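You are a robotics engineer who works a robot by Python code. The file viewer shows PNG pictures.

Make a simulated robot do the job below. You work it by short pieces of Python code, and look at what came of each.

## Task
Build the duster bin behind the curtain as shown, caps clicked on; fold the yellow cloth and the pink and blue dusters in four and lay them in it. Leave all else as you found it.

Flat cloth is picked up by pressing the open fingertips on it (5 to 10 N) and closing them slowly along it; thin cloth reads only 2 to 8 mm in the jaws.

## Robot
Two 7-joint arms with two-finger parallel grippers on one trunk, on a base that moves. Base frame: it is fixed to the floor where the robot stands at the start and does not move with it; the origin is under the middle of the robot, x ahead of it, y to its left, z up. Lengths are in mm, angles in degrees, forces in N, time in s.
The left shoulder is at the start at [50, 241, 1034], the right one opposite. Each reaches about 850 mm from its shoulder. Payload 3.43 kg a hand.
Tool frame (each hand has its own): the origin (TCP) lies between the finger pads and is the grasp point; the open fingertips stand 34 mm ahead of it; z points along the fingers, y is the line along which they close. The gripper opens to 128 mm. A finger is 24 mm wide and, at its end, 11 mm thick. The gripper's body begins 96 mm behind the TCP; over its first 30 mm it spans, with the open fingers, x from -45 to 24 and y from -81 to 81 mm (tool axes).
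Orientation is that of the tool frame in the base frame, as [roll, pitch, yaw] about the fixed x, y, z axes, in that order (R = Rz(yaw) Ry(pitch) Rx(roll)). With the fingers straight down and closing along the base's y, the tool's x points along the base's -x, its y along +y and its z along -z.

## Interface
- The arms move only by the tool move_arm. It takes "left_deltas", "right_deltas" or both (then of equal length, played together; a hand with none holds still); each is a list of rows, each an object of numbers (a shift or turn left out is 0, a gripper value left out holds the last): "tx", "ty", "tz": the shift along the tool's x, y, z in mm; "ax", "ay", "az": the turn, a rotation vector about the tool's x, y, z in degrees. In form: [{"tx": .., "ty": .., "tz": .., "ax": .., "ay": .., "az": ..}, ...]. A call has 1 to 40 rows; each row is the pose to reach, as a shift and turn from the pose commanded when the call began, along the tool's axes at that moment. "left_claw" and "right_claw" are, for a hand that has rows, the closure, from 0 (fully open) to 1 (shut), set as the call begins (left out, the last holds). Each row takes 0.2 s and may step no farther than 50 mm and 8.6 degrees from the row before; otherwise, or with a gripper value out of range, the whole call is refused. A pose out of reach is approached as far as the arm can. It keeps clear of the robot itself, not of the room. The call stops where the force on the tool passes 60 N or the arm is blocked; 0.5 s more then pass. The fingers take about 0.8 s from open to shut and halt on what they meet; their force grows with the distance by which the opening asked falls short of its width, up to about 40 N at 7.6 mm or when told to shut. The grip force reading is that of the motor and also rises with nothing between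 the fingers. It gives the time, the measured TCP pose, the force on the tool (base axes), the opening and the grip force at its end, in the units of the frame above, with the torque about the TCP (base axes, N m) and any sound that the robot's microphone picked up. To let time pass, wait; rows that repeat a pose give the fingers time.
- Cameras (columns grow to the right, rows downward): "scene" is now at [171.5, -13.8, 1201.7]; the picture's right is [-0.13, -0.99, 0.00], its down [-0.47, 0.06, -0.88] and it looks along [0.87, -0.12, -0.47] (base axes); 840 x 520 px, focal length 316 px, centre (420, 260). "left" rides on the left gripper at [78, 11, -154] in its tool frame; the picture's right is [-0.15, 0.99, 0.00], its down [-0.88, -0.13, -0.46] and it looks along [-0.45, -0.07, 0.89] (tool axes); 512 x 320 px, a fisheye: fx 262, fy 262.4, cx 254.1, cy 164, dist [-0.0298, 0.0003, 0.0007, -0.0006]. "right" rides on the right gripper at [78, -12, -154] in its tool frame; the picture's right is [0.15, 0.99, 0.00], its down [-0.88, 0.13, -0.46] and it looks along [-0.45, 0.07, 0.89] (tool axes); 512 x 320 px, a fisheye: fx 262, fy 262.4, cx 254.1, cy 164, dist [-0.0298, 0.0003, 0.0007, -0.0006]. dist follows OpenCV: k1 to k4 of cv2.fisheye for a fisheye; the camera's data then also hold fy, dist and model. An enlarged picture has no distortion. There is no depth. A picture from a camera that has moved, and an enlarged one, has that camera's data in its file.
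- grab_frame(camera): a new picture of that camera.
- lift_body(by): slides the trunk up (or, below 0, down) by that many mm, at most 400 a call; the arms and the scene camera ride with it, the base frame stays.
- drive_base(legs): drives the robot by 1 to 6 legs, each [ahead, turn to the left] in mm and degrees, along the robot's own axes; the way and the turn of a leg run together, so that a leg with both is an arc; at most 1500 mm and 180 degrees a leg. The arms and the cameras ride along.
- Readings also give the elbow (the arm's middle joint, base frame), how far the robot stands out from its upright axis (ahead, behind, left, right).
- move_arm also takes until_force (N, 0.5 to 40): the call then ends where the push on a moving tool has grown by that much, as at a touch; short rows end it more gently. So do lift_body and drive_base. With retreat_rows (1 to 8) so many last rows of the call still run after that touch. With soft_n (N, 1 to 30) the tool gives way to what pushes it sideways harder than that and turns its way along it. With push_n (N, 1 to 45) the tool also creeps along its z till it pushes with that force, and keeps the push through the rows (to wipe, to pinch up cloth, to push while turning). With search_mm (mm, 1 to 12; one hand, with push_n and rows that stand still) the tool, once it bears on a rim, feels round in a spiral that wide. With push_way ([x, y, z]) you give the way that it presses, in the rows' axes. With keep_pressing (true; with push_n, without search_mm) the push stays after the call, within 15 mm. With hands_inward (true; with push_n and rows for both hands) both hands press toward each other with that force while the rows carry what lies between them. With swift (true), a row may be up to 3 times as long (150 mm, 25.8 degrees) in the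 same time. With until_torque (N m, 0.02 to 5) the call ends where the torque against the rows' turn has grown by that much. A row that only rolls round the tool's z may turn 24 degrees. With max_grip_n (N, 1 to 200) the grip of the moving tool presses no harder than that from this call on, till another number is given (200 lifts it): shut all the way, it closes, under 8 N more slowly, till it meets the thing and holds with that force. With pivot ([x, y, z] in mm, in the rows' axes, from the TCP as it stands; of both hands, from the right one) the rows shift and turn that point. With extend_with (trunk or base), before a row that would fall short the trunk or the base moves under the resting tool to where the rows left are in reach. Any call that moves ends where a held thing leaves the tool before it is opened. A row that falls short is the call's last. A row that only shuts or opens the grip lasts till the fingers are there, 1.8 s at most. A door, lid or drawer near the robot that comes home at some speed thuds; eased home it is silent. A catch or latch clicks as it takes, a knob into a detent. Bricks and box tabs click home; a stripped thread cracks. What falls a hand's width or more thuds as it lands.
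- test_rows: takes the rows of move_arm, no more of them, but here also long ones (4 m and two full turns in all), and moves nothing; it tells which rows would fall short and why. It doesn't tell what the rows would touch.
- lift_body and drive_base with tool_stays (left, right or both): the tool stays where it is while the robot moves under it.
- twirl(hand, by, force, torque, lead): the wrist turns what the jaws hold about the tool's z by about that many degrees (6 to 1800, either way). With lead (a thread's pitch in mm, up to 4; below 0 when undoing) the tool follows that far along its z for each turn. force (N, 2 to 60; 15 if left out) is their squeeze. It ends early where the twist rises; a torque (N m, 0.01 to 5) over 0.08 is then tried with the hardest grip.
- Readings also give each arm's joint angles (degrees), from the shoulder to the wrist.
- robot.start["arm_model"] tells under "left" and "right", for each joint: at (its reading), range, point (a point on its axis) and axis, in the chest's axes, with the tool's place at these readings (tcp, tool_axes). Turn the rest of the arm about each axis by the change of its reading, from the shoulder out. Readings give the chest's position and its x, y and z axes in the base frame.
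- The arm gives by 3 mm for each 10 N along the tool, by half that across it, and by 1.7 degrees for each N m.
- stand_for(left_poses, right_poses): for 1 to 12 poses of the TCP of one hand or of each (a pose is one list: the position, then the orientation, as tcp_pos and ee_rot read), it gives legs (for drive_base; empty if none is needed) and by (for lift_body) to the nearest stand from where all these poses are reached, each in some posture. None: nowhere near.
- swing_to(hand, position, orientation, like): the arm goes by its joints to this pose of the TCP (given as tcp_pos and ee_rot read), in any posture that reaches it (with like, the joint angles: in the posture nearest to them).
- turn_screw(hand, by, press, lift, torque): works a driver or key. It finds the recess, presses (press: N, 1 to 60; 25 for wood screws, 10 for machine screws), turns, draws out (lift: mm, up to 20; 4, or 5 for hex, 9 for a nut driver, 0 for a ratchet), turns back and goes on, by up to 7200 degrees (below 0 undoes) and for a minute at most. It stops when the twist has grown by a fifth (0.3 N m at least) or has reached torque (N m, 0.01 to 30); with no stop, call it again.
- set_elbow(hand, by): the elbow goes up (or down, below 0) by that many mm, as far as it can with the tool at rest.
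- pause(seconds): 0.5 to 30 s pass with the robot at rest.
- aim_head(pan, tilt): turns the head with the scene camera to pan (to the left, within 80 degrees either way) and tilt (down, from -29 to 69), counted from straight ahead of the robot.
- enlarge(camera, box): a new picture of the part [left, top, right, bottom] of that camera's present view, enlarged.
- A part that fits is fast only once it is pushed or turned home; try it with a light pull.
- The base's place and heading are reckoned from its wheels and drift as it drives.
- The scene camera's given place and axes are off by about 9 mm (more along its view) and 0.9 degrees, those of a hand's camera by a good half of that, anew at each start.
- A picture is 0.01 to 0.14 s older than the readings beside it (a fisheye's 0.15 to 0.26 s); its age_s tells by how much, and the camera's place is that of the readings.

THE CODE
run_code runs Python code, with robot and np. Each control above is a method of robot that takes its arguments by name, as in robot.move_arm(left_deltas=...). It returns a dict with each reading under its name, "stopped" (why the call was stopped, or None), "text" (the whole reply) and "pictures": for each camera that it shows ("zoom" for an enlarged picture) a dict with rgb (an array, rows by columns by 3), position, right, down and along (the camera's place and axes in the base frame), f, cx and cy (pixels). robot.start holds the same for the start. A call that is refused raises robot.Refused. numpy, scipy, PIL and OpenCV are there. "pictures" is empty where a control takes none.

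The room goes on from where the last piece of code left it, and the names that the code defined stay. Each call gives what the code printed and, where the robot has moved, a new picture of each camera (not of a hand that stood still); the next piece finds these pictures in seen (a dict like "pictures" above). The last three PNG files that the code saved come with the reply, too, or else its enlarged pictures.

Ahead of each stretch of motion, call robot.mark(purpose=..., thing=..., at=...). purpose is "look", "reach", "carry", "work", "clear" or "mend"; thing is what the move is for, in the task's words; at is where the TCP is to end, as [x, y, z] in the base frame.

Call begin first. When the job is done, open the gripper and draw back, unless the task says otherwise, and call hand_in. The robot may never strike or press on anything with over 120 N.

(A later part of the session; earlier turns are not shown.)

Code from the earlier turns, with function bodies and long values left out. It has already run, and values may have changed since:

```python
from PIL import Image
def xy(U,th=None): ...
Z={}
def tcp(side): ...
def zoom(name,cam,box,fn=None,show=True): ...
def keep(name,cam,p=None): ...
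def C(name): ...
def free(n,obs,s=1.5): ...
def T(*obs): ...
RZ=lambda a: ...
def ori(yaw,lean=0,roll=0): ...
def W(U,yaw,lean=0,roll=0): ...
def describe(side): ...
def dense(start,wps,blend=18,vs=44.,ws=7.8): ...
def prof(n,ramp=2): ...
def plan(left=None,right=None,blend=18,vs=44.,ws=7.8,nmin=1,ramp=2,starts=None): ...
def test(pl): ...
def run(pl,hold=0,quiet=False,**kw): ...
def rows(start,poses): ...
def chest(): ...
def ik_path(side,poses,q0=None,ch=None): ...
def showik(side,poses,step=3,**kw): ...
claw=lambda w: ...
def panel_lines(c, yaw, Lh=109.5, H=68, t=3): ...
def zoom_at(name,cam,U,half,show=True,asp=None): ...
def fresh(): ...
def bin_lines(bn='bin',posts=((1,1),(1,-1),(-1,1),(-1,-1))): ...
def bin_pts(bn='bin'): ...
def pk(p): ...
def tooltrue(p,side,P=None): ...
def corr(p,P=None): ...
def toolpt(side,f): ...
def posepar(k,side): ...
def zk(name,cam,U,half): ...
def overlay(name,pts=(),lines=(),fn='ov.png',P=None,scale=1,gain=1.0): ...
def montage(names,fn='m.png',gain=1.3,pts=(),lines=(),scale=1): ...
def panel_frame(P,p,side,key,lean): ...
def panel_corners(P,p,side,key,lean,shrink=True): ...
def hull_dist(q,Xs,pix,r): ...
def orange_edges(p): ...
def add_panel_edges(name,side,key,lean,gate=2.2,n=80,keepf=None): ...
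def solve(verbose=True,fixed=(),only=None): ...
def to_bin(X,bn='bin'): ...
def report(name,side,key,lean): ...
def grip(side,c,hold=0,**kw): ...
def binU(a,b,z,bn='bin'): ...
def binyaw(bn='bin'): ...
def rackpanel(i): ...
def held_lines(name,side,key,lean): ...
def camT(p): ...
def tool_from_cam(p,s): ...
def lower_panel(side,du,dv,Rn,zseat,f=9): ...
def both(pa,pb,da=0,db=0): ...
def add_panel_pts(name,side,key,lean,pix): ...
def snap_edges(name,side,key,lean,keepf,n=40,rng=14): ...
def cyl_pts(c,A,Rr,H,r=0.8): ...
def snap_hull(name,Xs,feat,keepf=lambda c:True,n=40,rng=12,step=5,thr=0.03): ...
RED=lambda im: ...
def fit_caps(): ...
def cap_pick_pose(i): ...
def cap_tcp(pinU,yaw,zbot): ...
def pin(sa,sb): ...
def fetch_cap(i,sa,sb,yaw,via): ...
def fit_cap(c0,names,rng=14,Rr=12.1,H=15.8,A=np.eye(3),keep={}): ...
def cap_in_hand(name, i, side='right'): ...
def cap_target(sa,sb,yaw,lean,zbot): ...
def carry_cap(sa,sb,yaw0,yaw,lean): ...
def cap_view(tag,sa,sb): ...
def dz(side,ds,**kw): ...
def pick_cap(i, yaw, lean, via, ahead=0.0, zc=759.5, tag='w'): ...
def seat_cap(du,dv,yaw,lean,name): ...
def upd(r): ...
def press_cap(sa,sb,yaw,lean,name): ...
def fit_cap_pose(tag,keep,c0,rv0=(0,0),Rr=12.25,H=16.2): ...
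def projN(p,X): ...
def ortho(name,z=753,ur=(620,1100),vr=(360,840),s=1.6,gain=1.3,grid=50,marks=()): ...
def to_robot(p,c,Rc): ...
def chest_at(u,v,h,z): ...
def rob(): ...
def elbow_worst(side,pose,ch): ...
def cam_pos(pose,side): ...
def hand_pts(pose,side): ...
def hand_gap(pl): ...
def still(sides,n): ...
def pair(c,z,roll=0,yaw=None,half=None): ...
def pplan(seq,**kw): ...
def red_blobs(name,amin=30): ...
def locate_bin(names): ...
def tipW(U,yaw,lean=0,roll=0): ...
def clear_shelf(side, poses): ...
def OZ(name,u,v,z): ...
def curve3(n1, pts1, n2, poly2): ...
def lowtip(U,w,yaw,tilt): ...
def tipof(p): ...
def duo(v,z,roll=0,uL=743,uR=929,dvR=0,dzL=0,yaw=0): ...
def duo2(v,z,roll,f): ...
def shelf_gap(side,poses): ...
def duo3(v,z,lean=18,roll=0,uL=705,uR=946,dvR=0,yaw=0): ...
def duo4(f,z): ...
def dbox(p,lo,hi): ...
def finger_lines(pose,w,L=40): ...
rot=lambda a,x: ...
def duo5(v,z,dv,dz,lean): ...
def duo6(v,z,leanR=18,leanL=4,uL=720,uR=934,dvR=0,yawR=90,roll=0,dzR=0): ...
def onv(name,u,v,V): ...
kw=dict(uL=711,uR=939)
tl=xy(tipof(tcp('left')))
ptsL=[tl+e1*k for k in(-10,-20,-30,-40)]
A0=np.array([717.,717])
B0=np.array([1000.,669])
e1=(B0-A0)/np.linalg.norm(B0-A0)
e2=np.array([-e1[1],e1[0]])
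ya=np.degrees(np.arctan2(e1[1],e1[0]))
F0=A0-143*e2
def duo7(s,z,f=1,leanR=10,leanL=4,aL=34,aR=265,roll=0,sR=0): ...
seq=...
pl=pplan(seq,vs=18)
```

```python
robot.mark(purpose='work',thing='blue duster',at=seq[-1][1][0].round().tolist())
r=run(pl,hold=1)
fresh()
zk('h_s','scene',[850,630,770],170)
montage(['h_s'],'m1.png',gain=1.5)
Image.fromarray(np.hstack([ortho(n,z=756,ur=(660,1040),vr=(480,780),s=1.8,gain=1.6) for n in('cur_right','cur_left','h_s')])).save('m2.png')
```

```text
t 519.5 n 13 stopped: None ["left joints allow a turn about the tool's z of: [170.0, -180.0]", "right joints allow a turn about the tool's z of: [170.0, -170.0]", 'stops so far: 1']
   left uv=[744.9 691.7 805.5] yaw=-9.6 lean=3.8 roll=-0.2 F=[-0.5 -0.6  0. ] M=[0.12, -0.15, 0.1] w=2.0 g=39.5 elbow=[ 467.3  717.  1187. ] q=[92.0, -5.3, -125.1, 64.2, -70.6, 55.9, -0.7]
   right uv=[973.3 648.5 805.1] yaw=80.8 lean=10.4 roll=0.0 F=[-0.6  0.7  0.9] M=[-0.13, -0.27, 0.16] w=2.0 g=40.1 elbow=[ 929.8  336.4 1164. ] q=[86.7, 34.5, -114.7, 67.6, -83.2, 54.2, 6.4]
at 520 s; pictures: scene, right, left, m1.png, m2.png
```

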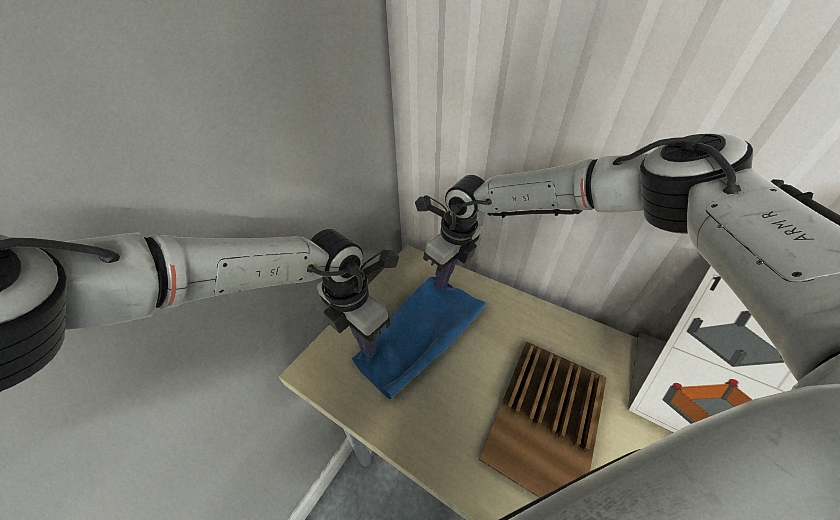

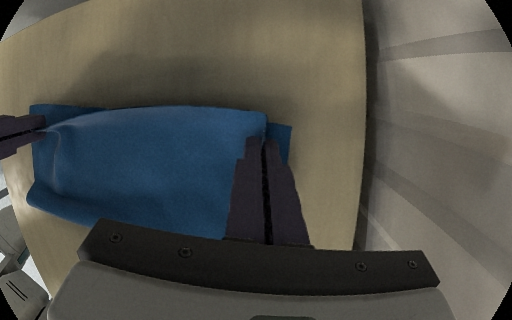

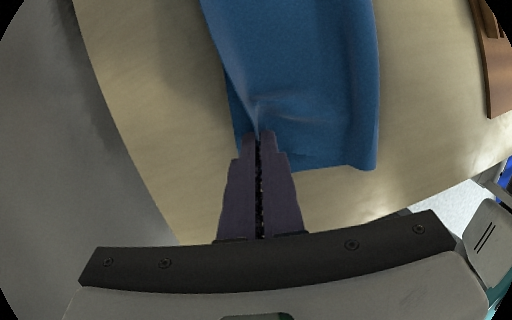

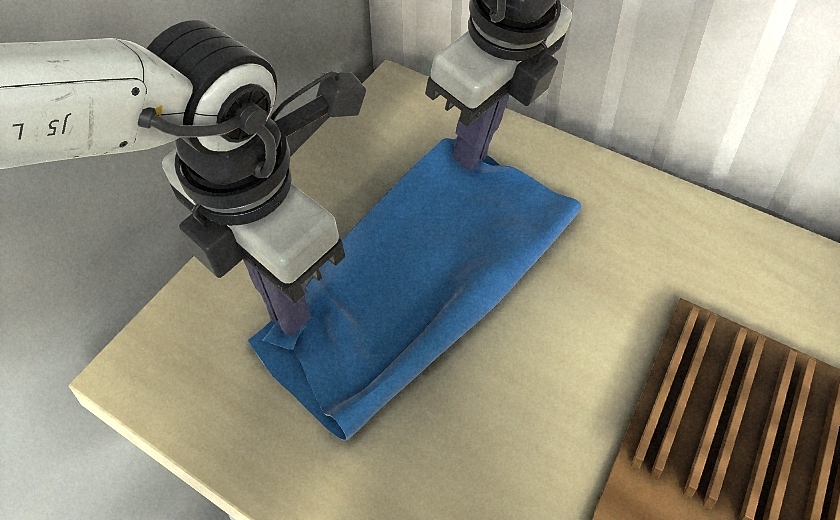

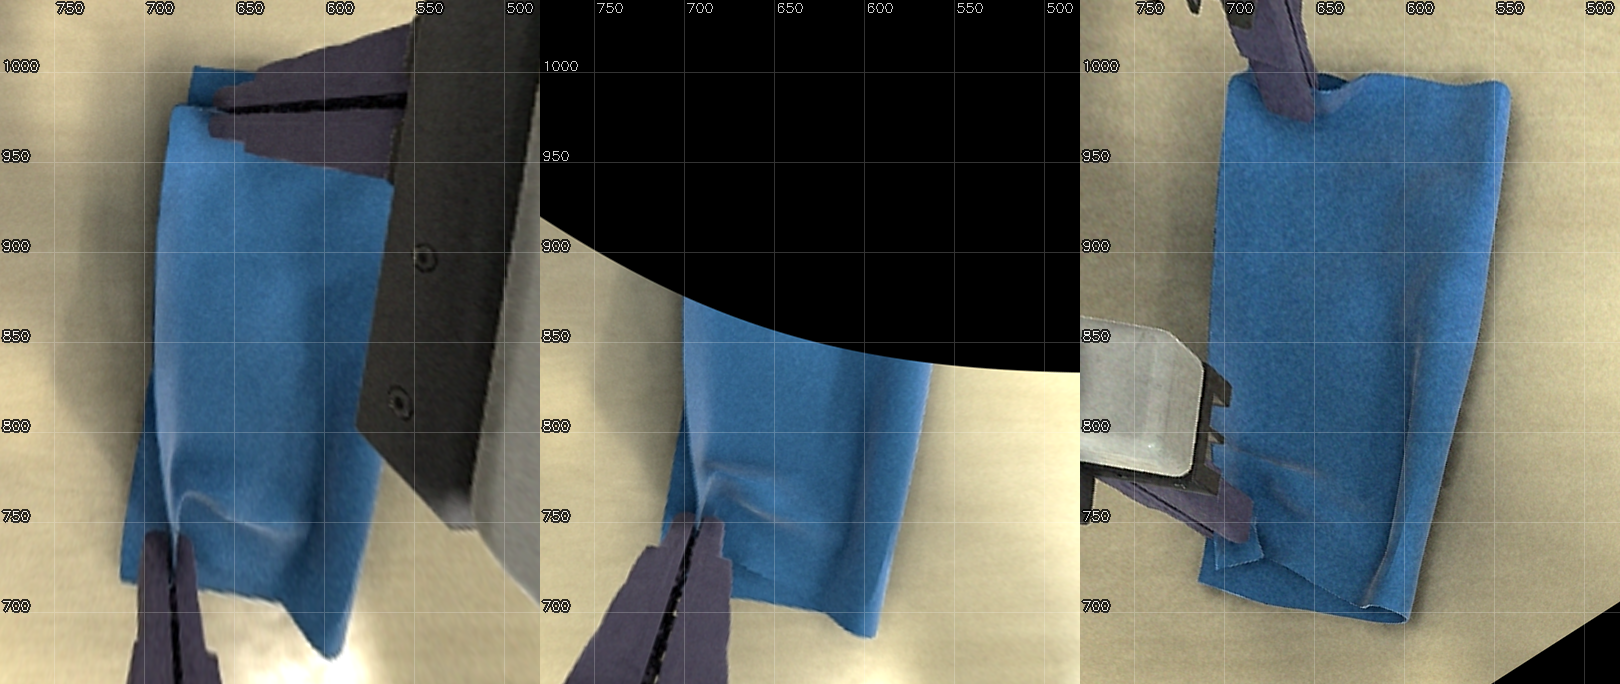

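```python
tL=tipof(tcp('left')); tR=tipof(tcp('right'))
E1=np.r_[e1,0]; E2=np.r_[e2,0]; Zp=np.array([0,0,1.])
a=plan(left=[tipW(tL-4*E1+4*E2-3*Zp,ya,4)],right=[tipW(tR-3*E2-3*Zp,90+ya,10)],vs=8)
robot.mark(purpose='clear',thing='blue duster',at=W([655,560,960],25,10,0)[0].round().tolist())
a={s:p+[p[-1]]*2 for s,p in a.items()}
r=run(a,left_claw=claw(26),right_claw=claw(26))
tL=tipof(tcp('left')); tR=tipof(tcp('right'))
pl=plan(left=[tipW(tL+14*E2-6*E1+6*Zp,ya,4),tipW(tL+22*E2-14*E1+45*Zp,ya,4)],right=[tipW(tR+14*E1+6*Zp,90+ya,10),tipW(tR+18*E1+45*Zp,90+ya,8)],vs=16,blend=5)
r=run(pl)
fresh()
zk('i_s','scene',[850,630,770],150)
montage(['i_s'],'m1.png',gain=1.5)
```

```text
t 520.8 n 5 stopped: None ['left_mean force: [-0.48, -2.19, -0.43]', 'right_mean force: [1.86, 0.34, 1.35]', "left joints allow a turn about the tool's z of: [170.0, -180.0]", "right joints allow a turn about the tool's z of: [170.0, -170.0]", 'stops so far: 1']
   left uv=[741.4 696.5 802.5] yaw=-9.6 lean=4.2 roll=0.2 F=[ 0.9 -2.2 -0.4] M=[0.37, 0.17, 0.03] w=25.7 g=0.1 elbow=[ 464.1  720.9 1187. ] q=[92.1, -4.4, -125.6, 65.1, -71.3, 54.9, -0.5]
   right uv=[972.8 646.  802.3] yaw=80.2 lean=9.7 roll=0.0 F=[1.5 1.  1.3] M=[-0.19, 0.34, 0.19] w=25.7 g=0.0 elbow=[ 928.4  339.  1166. ] q=[87.4, 33.9, -116.5, 67.3, -81.8, 53.8, 6.7]
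t 522.4 n 6 stopped: None ["left joints allow a turn about the tool's z of: [170.0, -190.0]", "right joints allow a turn about the tool's z of: [180.0, -170.0]", 'stops so far: 1']
   left uv=[731.6 720.  847.8] yaw=-9.5 lean=3.8 roll=-0.2 F=[-0.4 -0.8 -2.6] M=[0.09, -0.03, -0.01] w=25.7 g=0.1 elbow=[ 445.   735.6 1214. ] q=[96.9, 0.0, -122.9, 68.1, -69.0, 59.1, -3.3]
   right uv=[991.5 643.9 847.5] yaw=80.3 lean=7.8 roll=0.1 F=[0.3 0.1 1.3] M=[-0.15, 0.13, 0.08] w=25.7 g=0.1 elbow=[ 931.2  336.  1185. ] q=[91.3, 34.8, -114.5, 65.3, -78.8, 61.2, 2.6]
at 522 s; pictures: scene, right, left, m1.png
```

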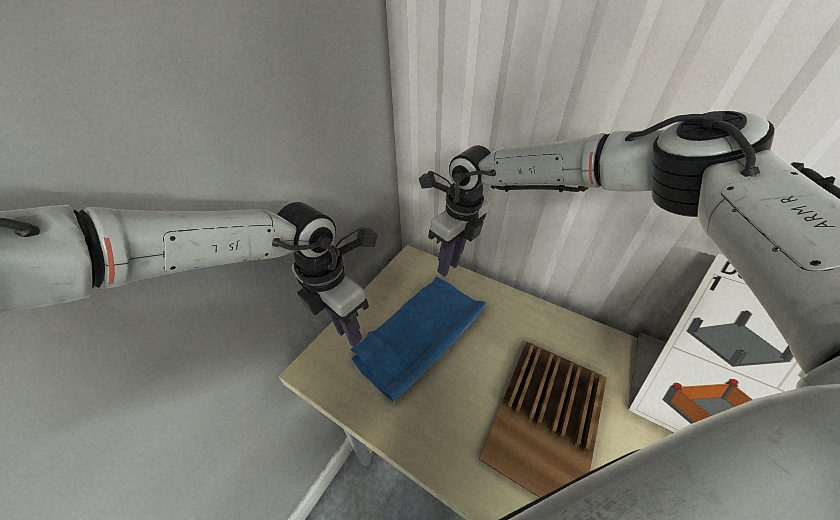

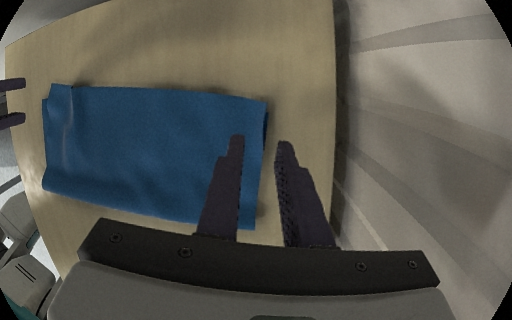

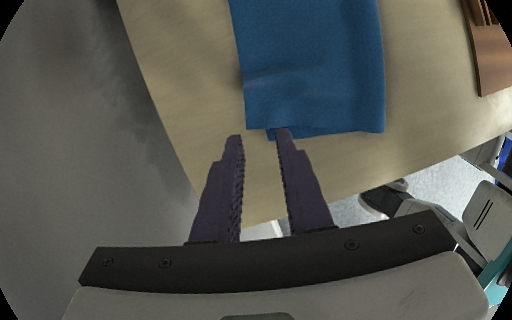

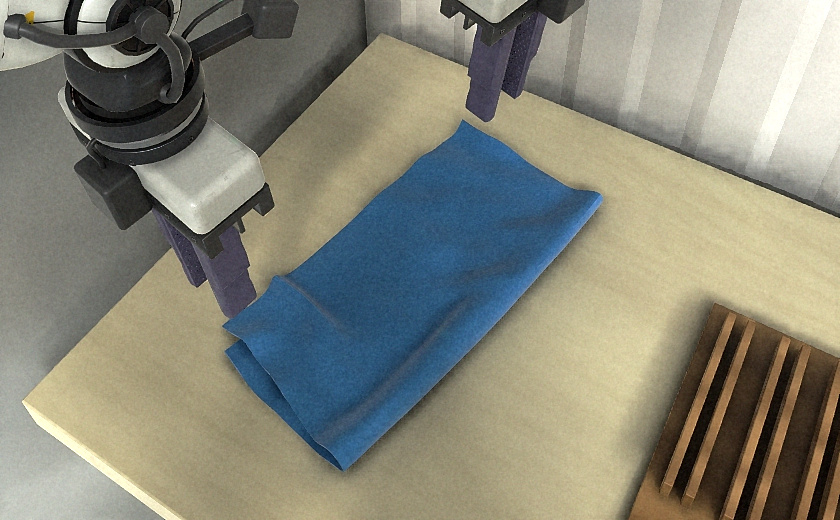

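```python
Image.fromarray(np.hstack([ortho(n,z=756,ur=(660,1040),vr=(490,780),s=1.9,gain=1.6) for n in('cur_right','cur_left','i_s')])).save('m2.png')
```

```text
at 522 s; pictures: m2.png
```

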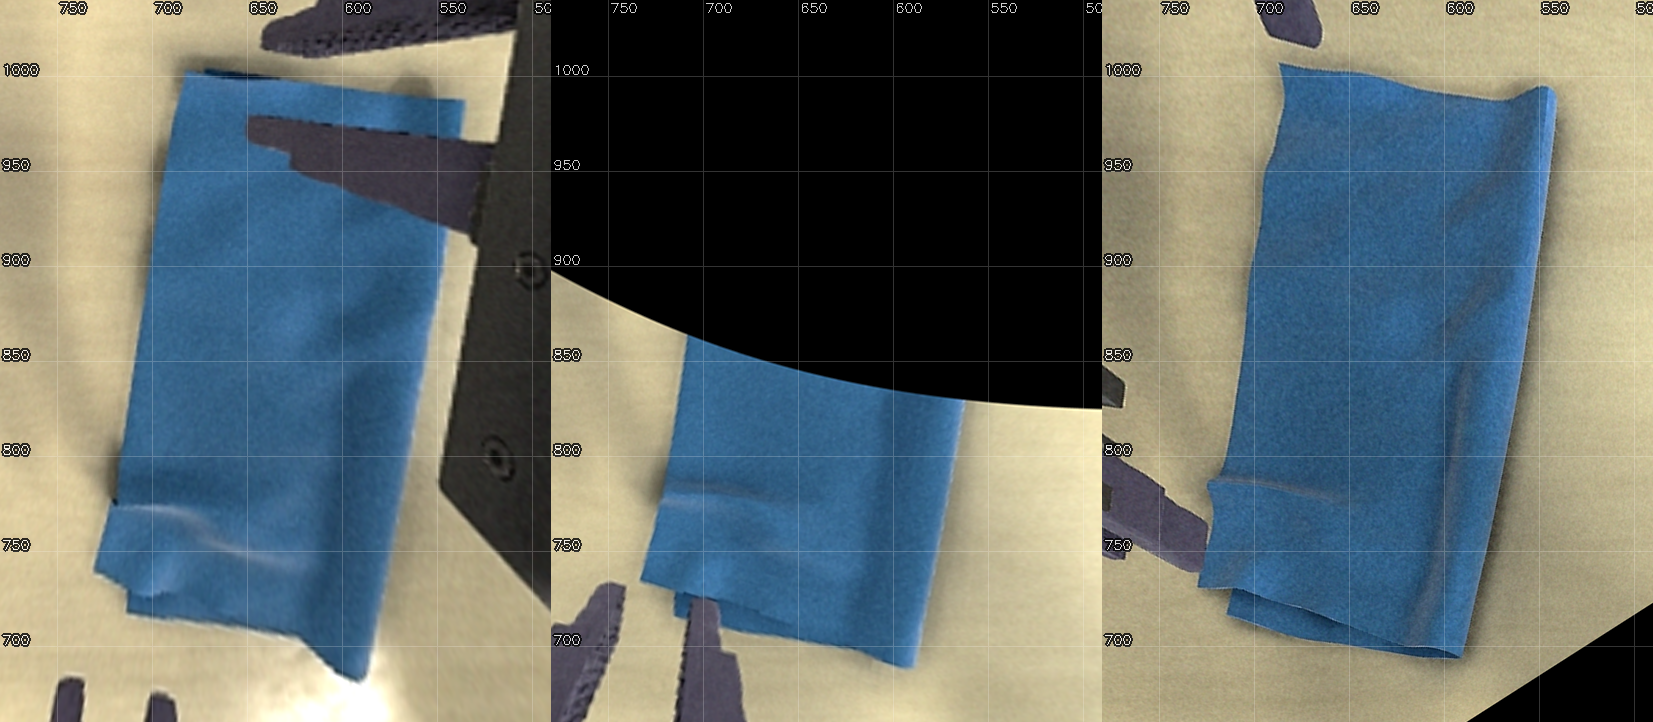

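```python
pa=plan(left=[W([690,690,905],0,6,0),W([655,560,960],25,10,0)],vs=36)
pb=plan(right=[W([930,635,862],81,4,0),W([856,627,845],81,0,0),W([850,626,812],81,0,0)],vs=30)
pl=both(pa,pb,0,2)
test(pl); print(hand_gap(pl)); print([elbow_worst('left',p,chest())[1] for p in pl['left']])
```

```text
10 rows: every row is in reach
[105, 120, 135, 130, 109, 91, 79, 72, 78, 80]
[754, 763, 772, 776, 776, 773, 768, 763, 761, 761]
at 522 s; pictures: scene
```

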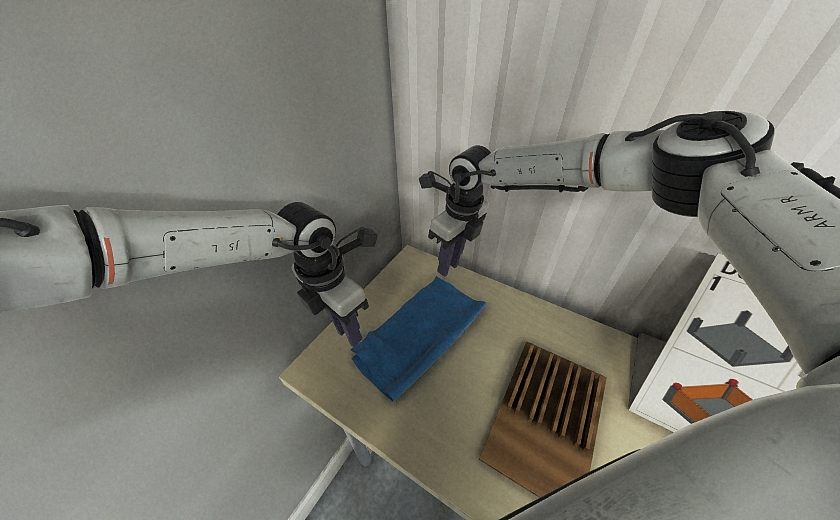

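```python
pa=plan(left=[W([708,660,900],3,6,0),W([655,560,960],25,10,0)],vs=36)
pl=both(pa,pb,0,2)
print(hand_gap(pl)); ew=[elbow_worst('left',p,chest())[1] for p in pl['left']]; print(ew)
assert max(ew)<=772 and min(hand_gap(pl))>50
robot.mark(purpose='reach',thing='blue duster',at=W([850,626,787],81)[0].round().tolist())
r=run(pl,right_claw=claw(92))
r=run(plan(right=[W([850,626,780],81,0,0)],vs=8),until_force=5)
r=run(still(['right'],3),push_n=12)
fresh()
zk('j_s','scene',[850,630,770],150)
montage(['j_s'],'m1.png',gain=1.5)
```

```text
[101, 109, 118, 113, 102, 96, 88, 79, 78, 80]
[753, 758, 763, 766, 767, 765, 762, 761, 761, 761]
t 524.7 n 10 stopped: None ["left joints allow a turn about the tool's z of: [240.0, -120.0]", "right joints allow a turn about the tool's z of: [150.0, -200.0]", 'stops so far: 1']
   left uv=[653.9 560.7 959.6] yaw=24.9 lean=10.1 roll=-0.0 F=[-1.1 -0.3 -1.6] M=[-0.03, -0.32, -0.03] w=25.7 g=0.1 elbow=[ 417.7  678.1 1373. ] q=[129.0, -1.9, -120.5, 113.7, -70.6, 47.0, 71.5]
   right uv=[849.1 625.3 811.2] yaw=81.1 lean=0.1 roll=-0.1 F=[1.2 1.1 1.8] M=[-0.04, 0.03, 0.01] w=92.4 g=0.0 elbow=[ 915.7  367.4 1188. ] q=[92.4, 28.0, -119.9, 84.2, -84.6, 61.5, 27.8]
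t 526.7 n 6 stopped: stopped in row 6 (right hand): the force on the tool changed by as much as was asked; the commanded pose now lies on the row's line, as far along as the tool got ["right joints allow a turn about the tool's z of: [150.0, -190.0]", 'stops so far: 1', "stopped in row 6 (right hand): the force on the tool changed by as much as was asked; the commanded pose now lies on the row's line, as far along as the tool got"]
   right uv=[850.3 626.  786.2] yaw=81.0 lean=0.2 roll=-0.0 F=[-0.1  0.4  3.5] M=[-0.01, -0.13, 0.1] w=92.4 g=0.2 elbow=[ 912.   372.2 1173. ] q=[89.3, 26.9, -120.3, 81.5, -85.8, 59.5, 27.1]
t 527.6 n 3 stopped: None ['left_mean force: [-0.01, 0.04, -2.11]', 'right_mean force: [-0.42, -1.27, 9.78]', "right joints allow a turn about the tool's z of: [150.0, -190.0]", 'stops so far: 1']
   right uv=[850.3 626.1 785.8] yaw=81.0 lean=0.2 roll=-0.0 F=[ 0.2 -2.4 13. ] M=[-0.03, -0.04, 0.11] w=92.4 g=0.1 elbow=[ 911.5  373.1 1172. ] q=[89.1, 26.8, -120.3, 81.1, -85.7, 59.5, 27.0]
at 528 s; pictures: scene, right, left, m1.png
```

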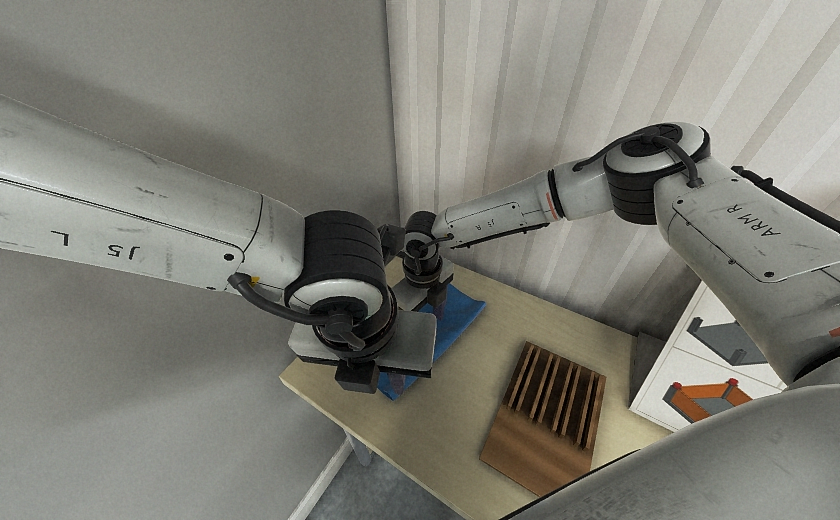

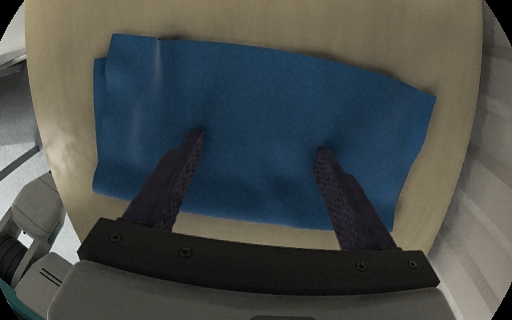

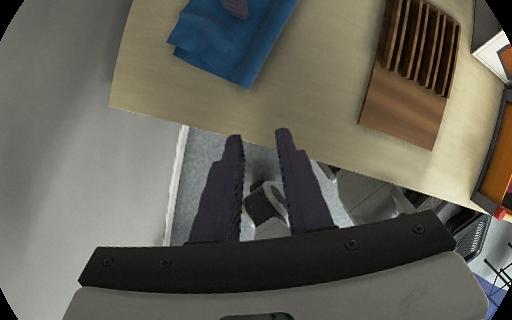

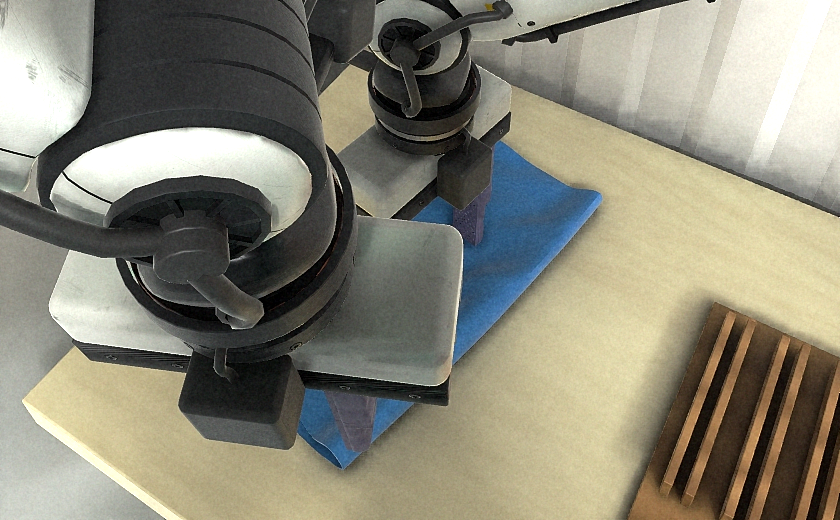

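```python
keep('j_r','right',Z['cur_right']); keep('j_l','left',Z['cur_left'])
robot.mark(purpose='work',thing='blue duster',at=W([850,626,787],81)[0].round().tolist())
r=run(still(['right'],10),push_n=12,right_claw=1,max_grip_n=7.5)
fresh()
Image.fromarray(np.hstack([ortho(n,z=755,ur=(660,1040),vr=(490,780),s=1.7,gain=1.7) for n in('j_r','cur_right','cur_left')])).save('m2.png')
zk('k_r','right',[850,626,770],110); zk('k_l','left',[780,640,760],70)
montage(['k_r','k_l'],'m1.png',gain=1.7,scale=1.4)
```

```text
t 534.7 n 10 stopped: None ['left_mean force: [-0.06, 0.25, -2.72]', 'right_mean force: [0.71, 0.12, 12.59]', "right joints allow a turn about the tool's z of: [150.0, -190.0]", 'stops so far: 1']
   right uv=[850.7 627.8 785.9] yaw=81.1 lean=0.1 roll=0.1 F=[ 1.7  0.1 11.4] M=[0.17, -0.16, 0.12] w=10.6 g=6.0 elbow=[ 911.5  373.1 1171. ] q=[88.9, 26.7, -119.8, 80.7, -85.7, 59.8, 26.6]
at 535 s; pictures: scene, right, m2.png, m1.png
```

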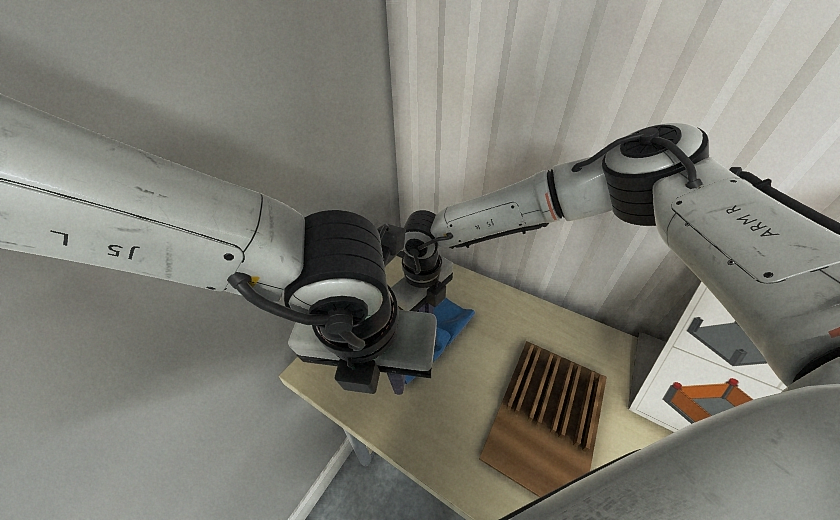

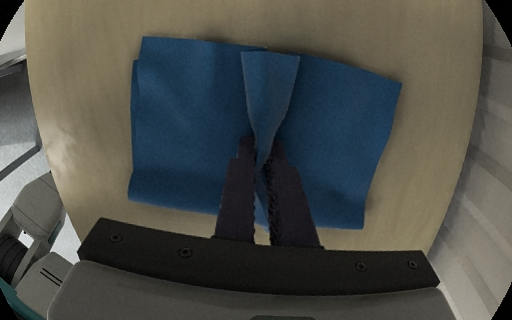

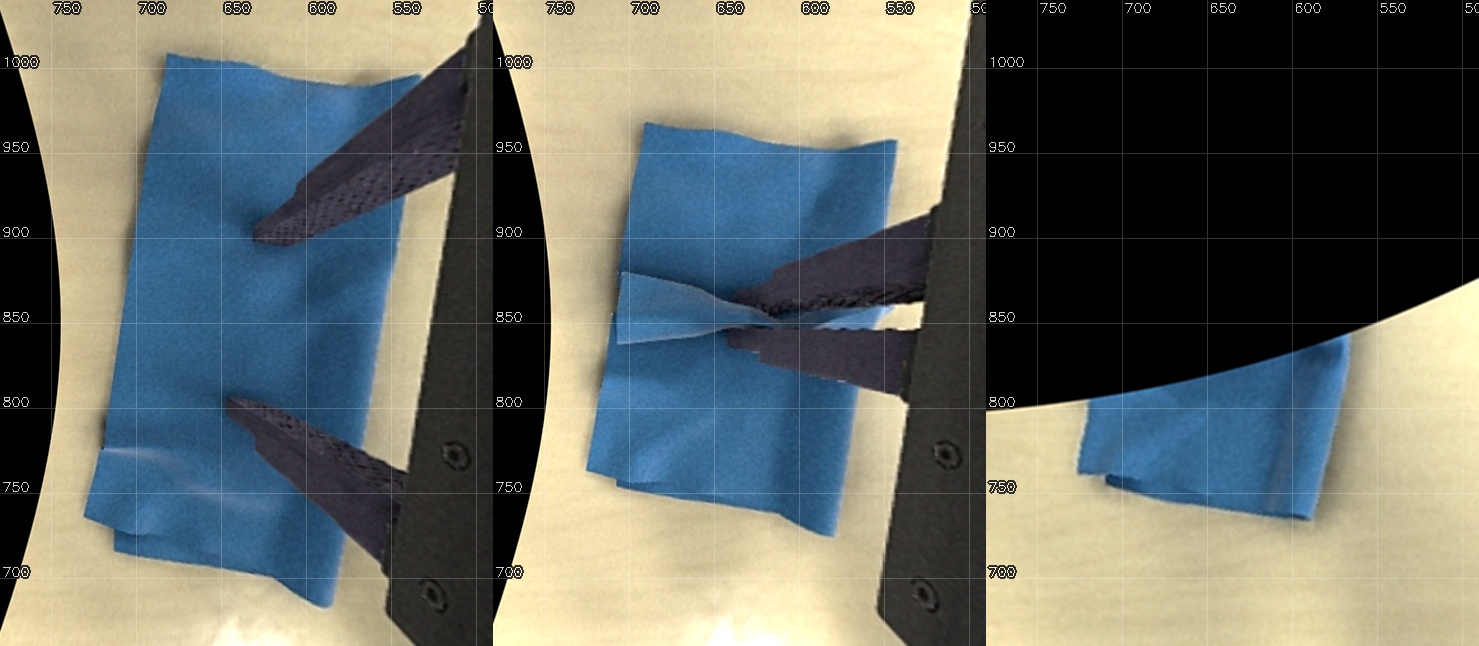

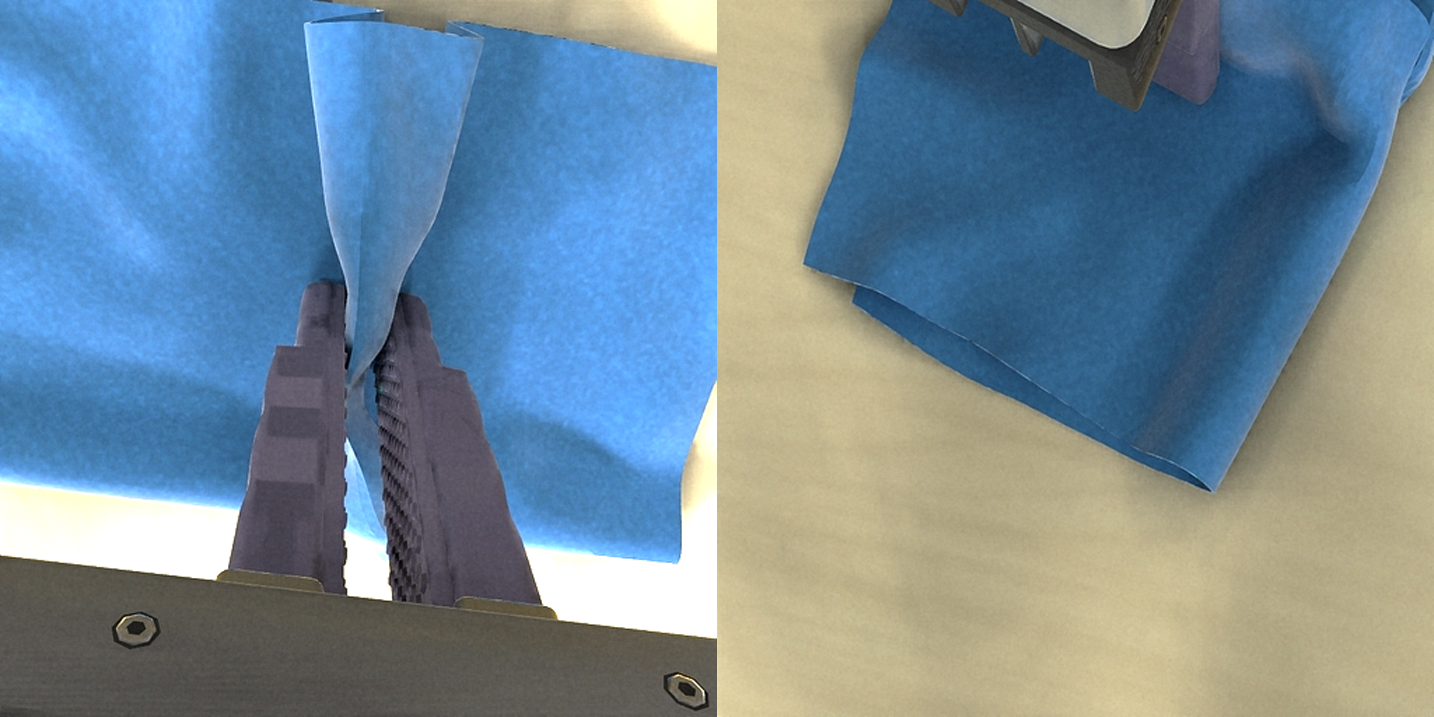

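```python
r=run(still(['right'],2),push_n=10,right_claw=1,max_grip_n=35)
robot.mark(purpose='work',thing='blue duster',at=W([846,630,935],84)[0].round().tolist())
pl=plan(right=[W([850,628,850],81,0,0),W([846,631,935],84,0,0)],vs=20)
print(hand_gap({'left':[tcp('left')]*len(pl['right']),'right':pl['right']}))
r=run(pl,hold=1)
fresh()
zk('l_r','right',[846,631,880],110); zk('l_l','left',[840,630,850],70); zk('l_s','scene',[846,631,860],70)
montage(['l_r','l_l'],'m1.png',gain=1.7,scale=1.4)
montage(['l_s'],'m2.png',gain=1.7)
```

```text
t 535.4 n 2 stopped: None ['left_mean force: [-0.08, 0.28, -2.73]', 'right_mean force: [-0.26, -0.92, 10.51]', "right joints allow a turn about the tool's z of: [150.0, -190.0]", 'stops so far: 1']
   right uv=[850.8 627.7 785.9] yaw=81.1 lean=0.2 roll=0.2 F=[-0.2  0.4  8.7] M=[0.07, -0.2, 0.24] w=3.3 g=39.2 elbow=[ 911.5  373.1 1171. ] q=[88.9, 26.9, -119.8, 80.8, -85.6, 59.7, 26.5]
[93, 86, 78, 71, 67, 64, 63, 65, 67, 68]
t 537.9 n 11 stopped: None ["right joints allow a turn about the tool's z of: [160.0, -190.0]", 'stops so far: 1']
   right uv=[845.3 629.8 931.5] yaw=83.7 lean=-0.2 roll=-0.1 F=[ 0.1  1.9 -1.1] M=[-0.24, -0.06, -0.09] w=3.3 g=38.8 elbow=[ 918.3  349.5 1247. ] q=[104.4, 30.8, -114.3, 89.2, -76.9, 74.0, 24.7]
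at 539 s; pictures: scene, right, m1.png, m2.png
```

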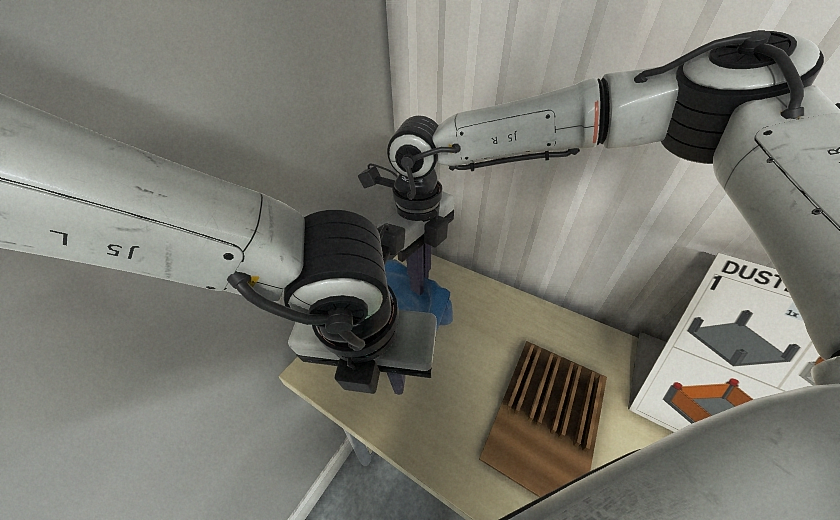

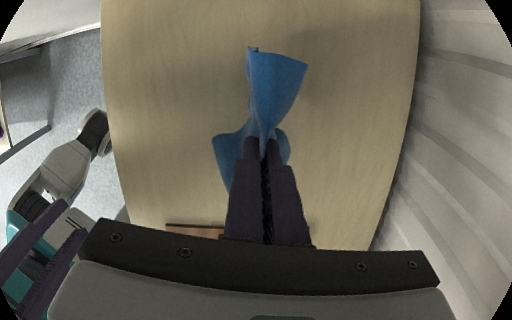

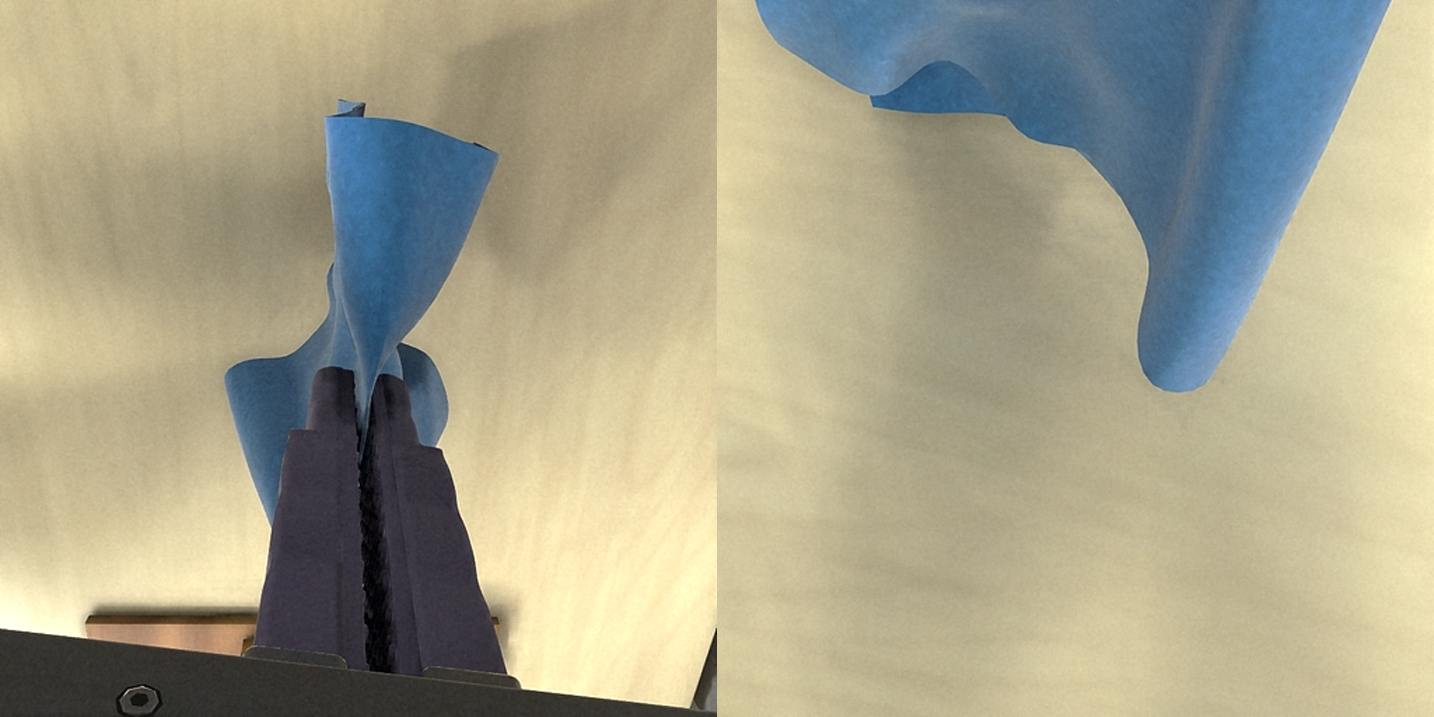

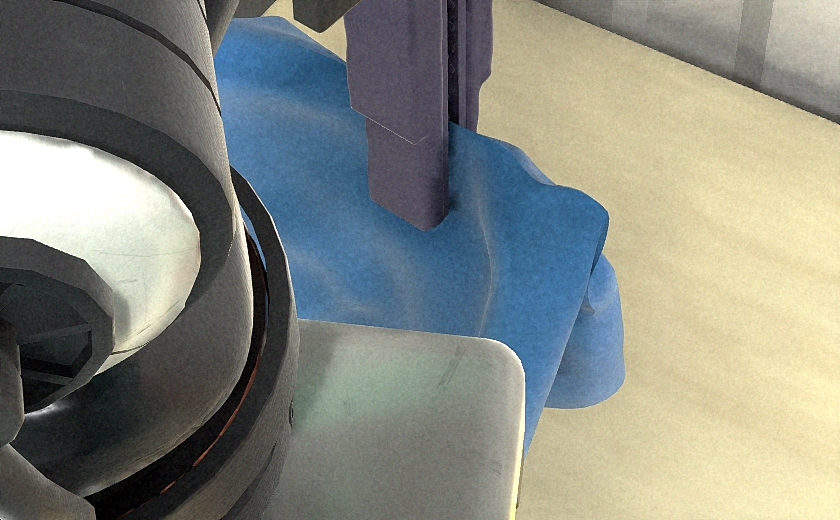

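```python
pl=plan(right=[W([862,560,1020],135),W([845,500,1045],180),W([815,455,1055],212)],vs=30,ws=7)
test(pl); g=hand_gap({'left':[tcp('left')]*len(pl['right']),'right':pl['right']}); print(g)
try: print(shelf_gap('right',pl['right']))
except Exception as e: print(e)
```

```text
21 rows: every row is in reach
[67, 60, 51, 47, 46, 49, 57, 61, 54, 47, 42, 41, 45, 52, 62, 63, 67, 65, 62, 61, 61]
(58, array([ 945.,  185., 1263.]))
at 540 s; pictures: scene
```

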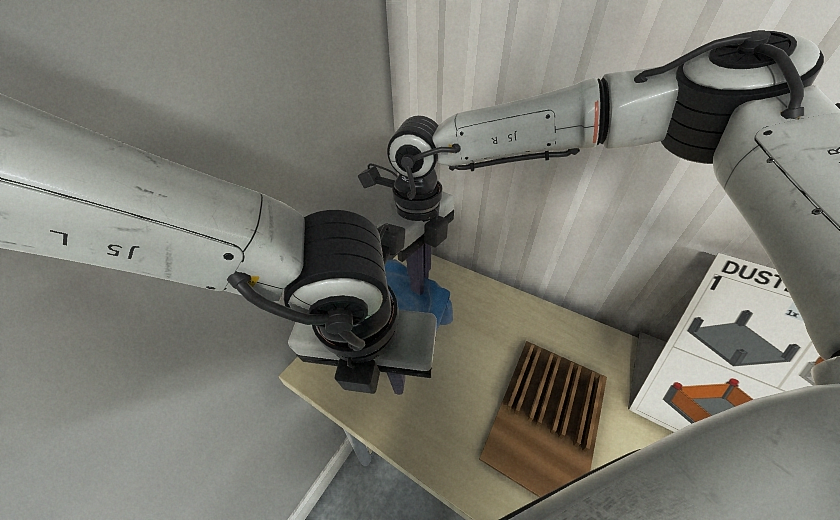

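```python
robot.mark(purpose='carry',thing='blue duster',at=W([772,-70,855],180)[0].round().tolist())
r=run(pl,hold=1)
fresh()
zk('m_r','right',[815,455,1000],120); zk('m_s','scene',[815,455,980],110)
montage(['m_r'],'m1.png',gain=1.7,scale=1.4)
montage(['m_s'],'m2.png',gain=1.7)
```

```text
t 544.2 n 22 stopped: None ["right joints allow a turn about the tool's z of: [270.0, -80.0]", 'stops so far: 1']
   right uv=[ 815.7  455.5 1055. ] yaw=-147.6 lean=0.2 roll=0.1 F=[1.  1.9 0.4] M=[-0.49, 0.08, 0.03] w=3.3 g=38.8 elbow=[ 946.   186.5 1259. ] q=[116.6, 60.6, -98.1, 125.5, -70.4, 94.9, -92.9]
at 545 s; pictures: scene, right, m1.png, m2.png
```

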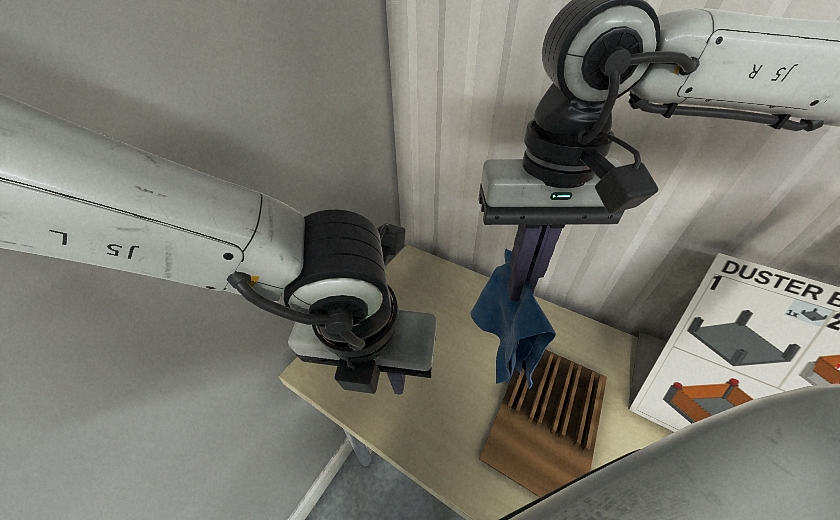

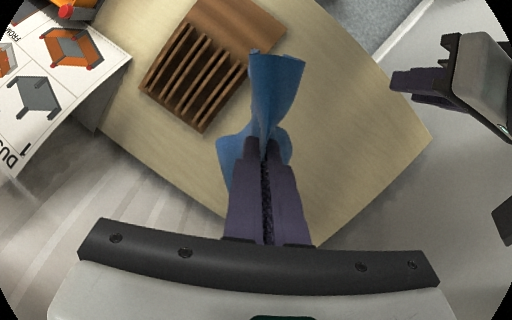

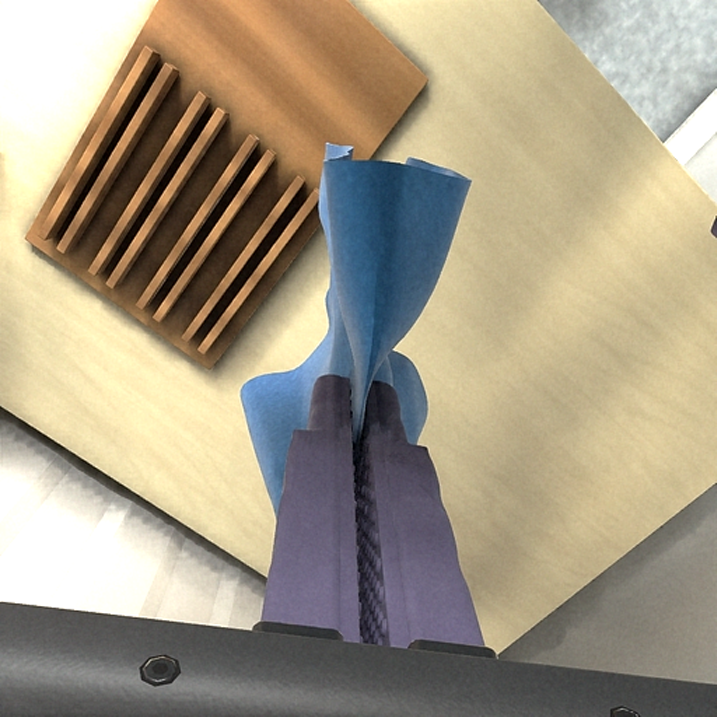

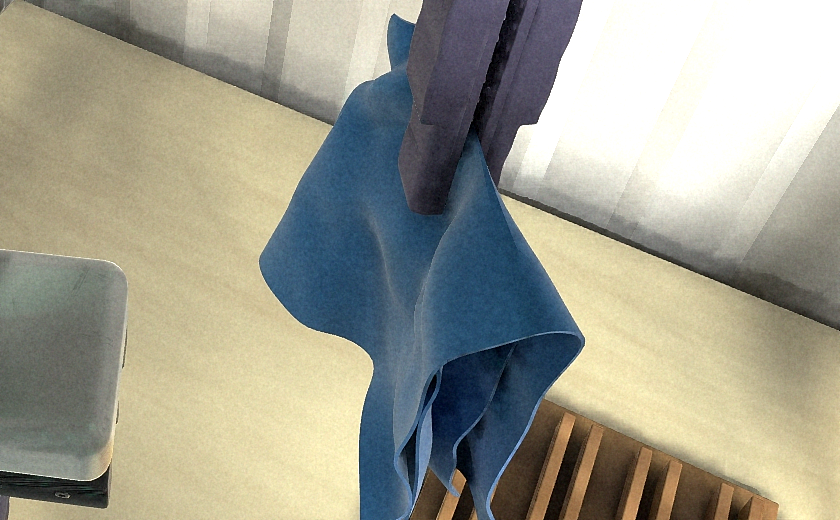

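```python
zoom('m_s2','scene',[420,240,640,400],show=False); Z['m_s2']['pk']='m'
zoom('m_s3','scene',[470,310,590,395],show=False); Z['m_s3']['pk']='m'
montage(['m_s2'],'m1.png',gain=2.0,scale=1.4)
montage(['m_s3'],'m2.png',gain=2.2,scale=1.4)
```

```text
at 545 s; pictures: m1.png, m2.png
```

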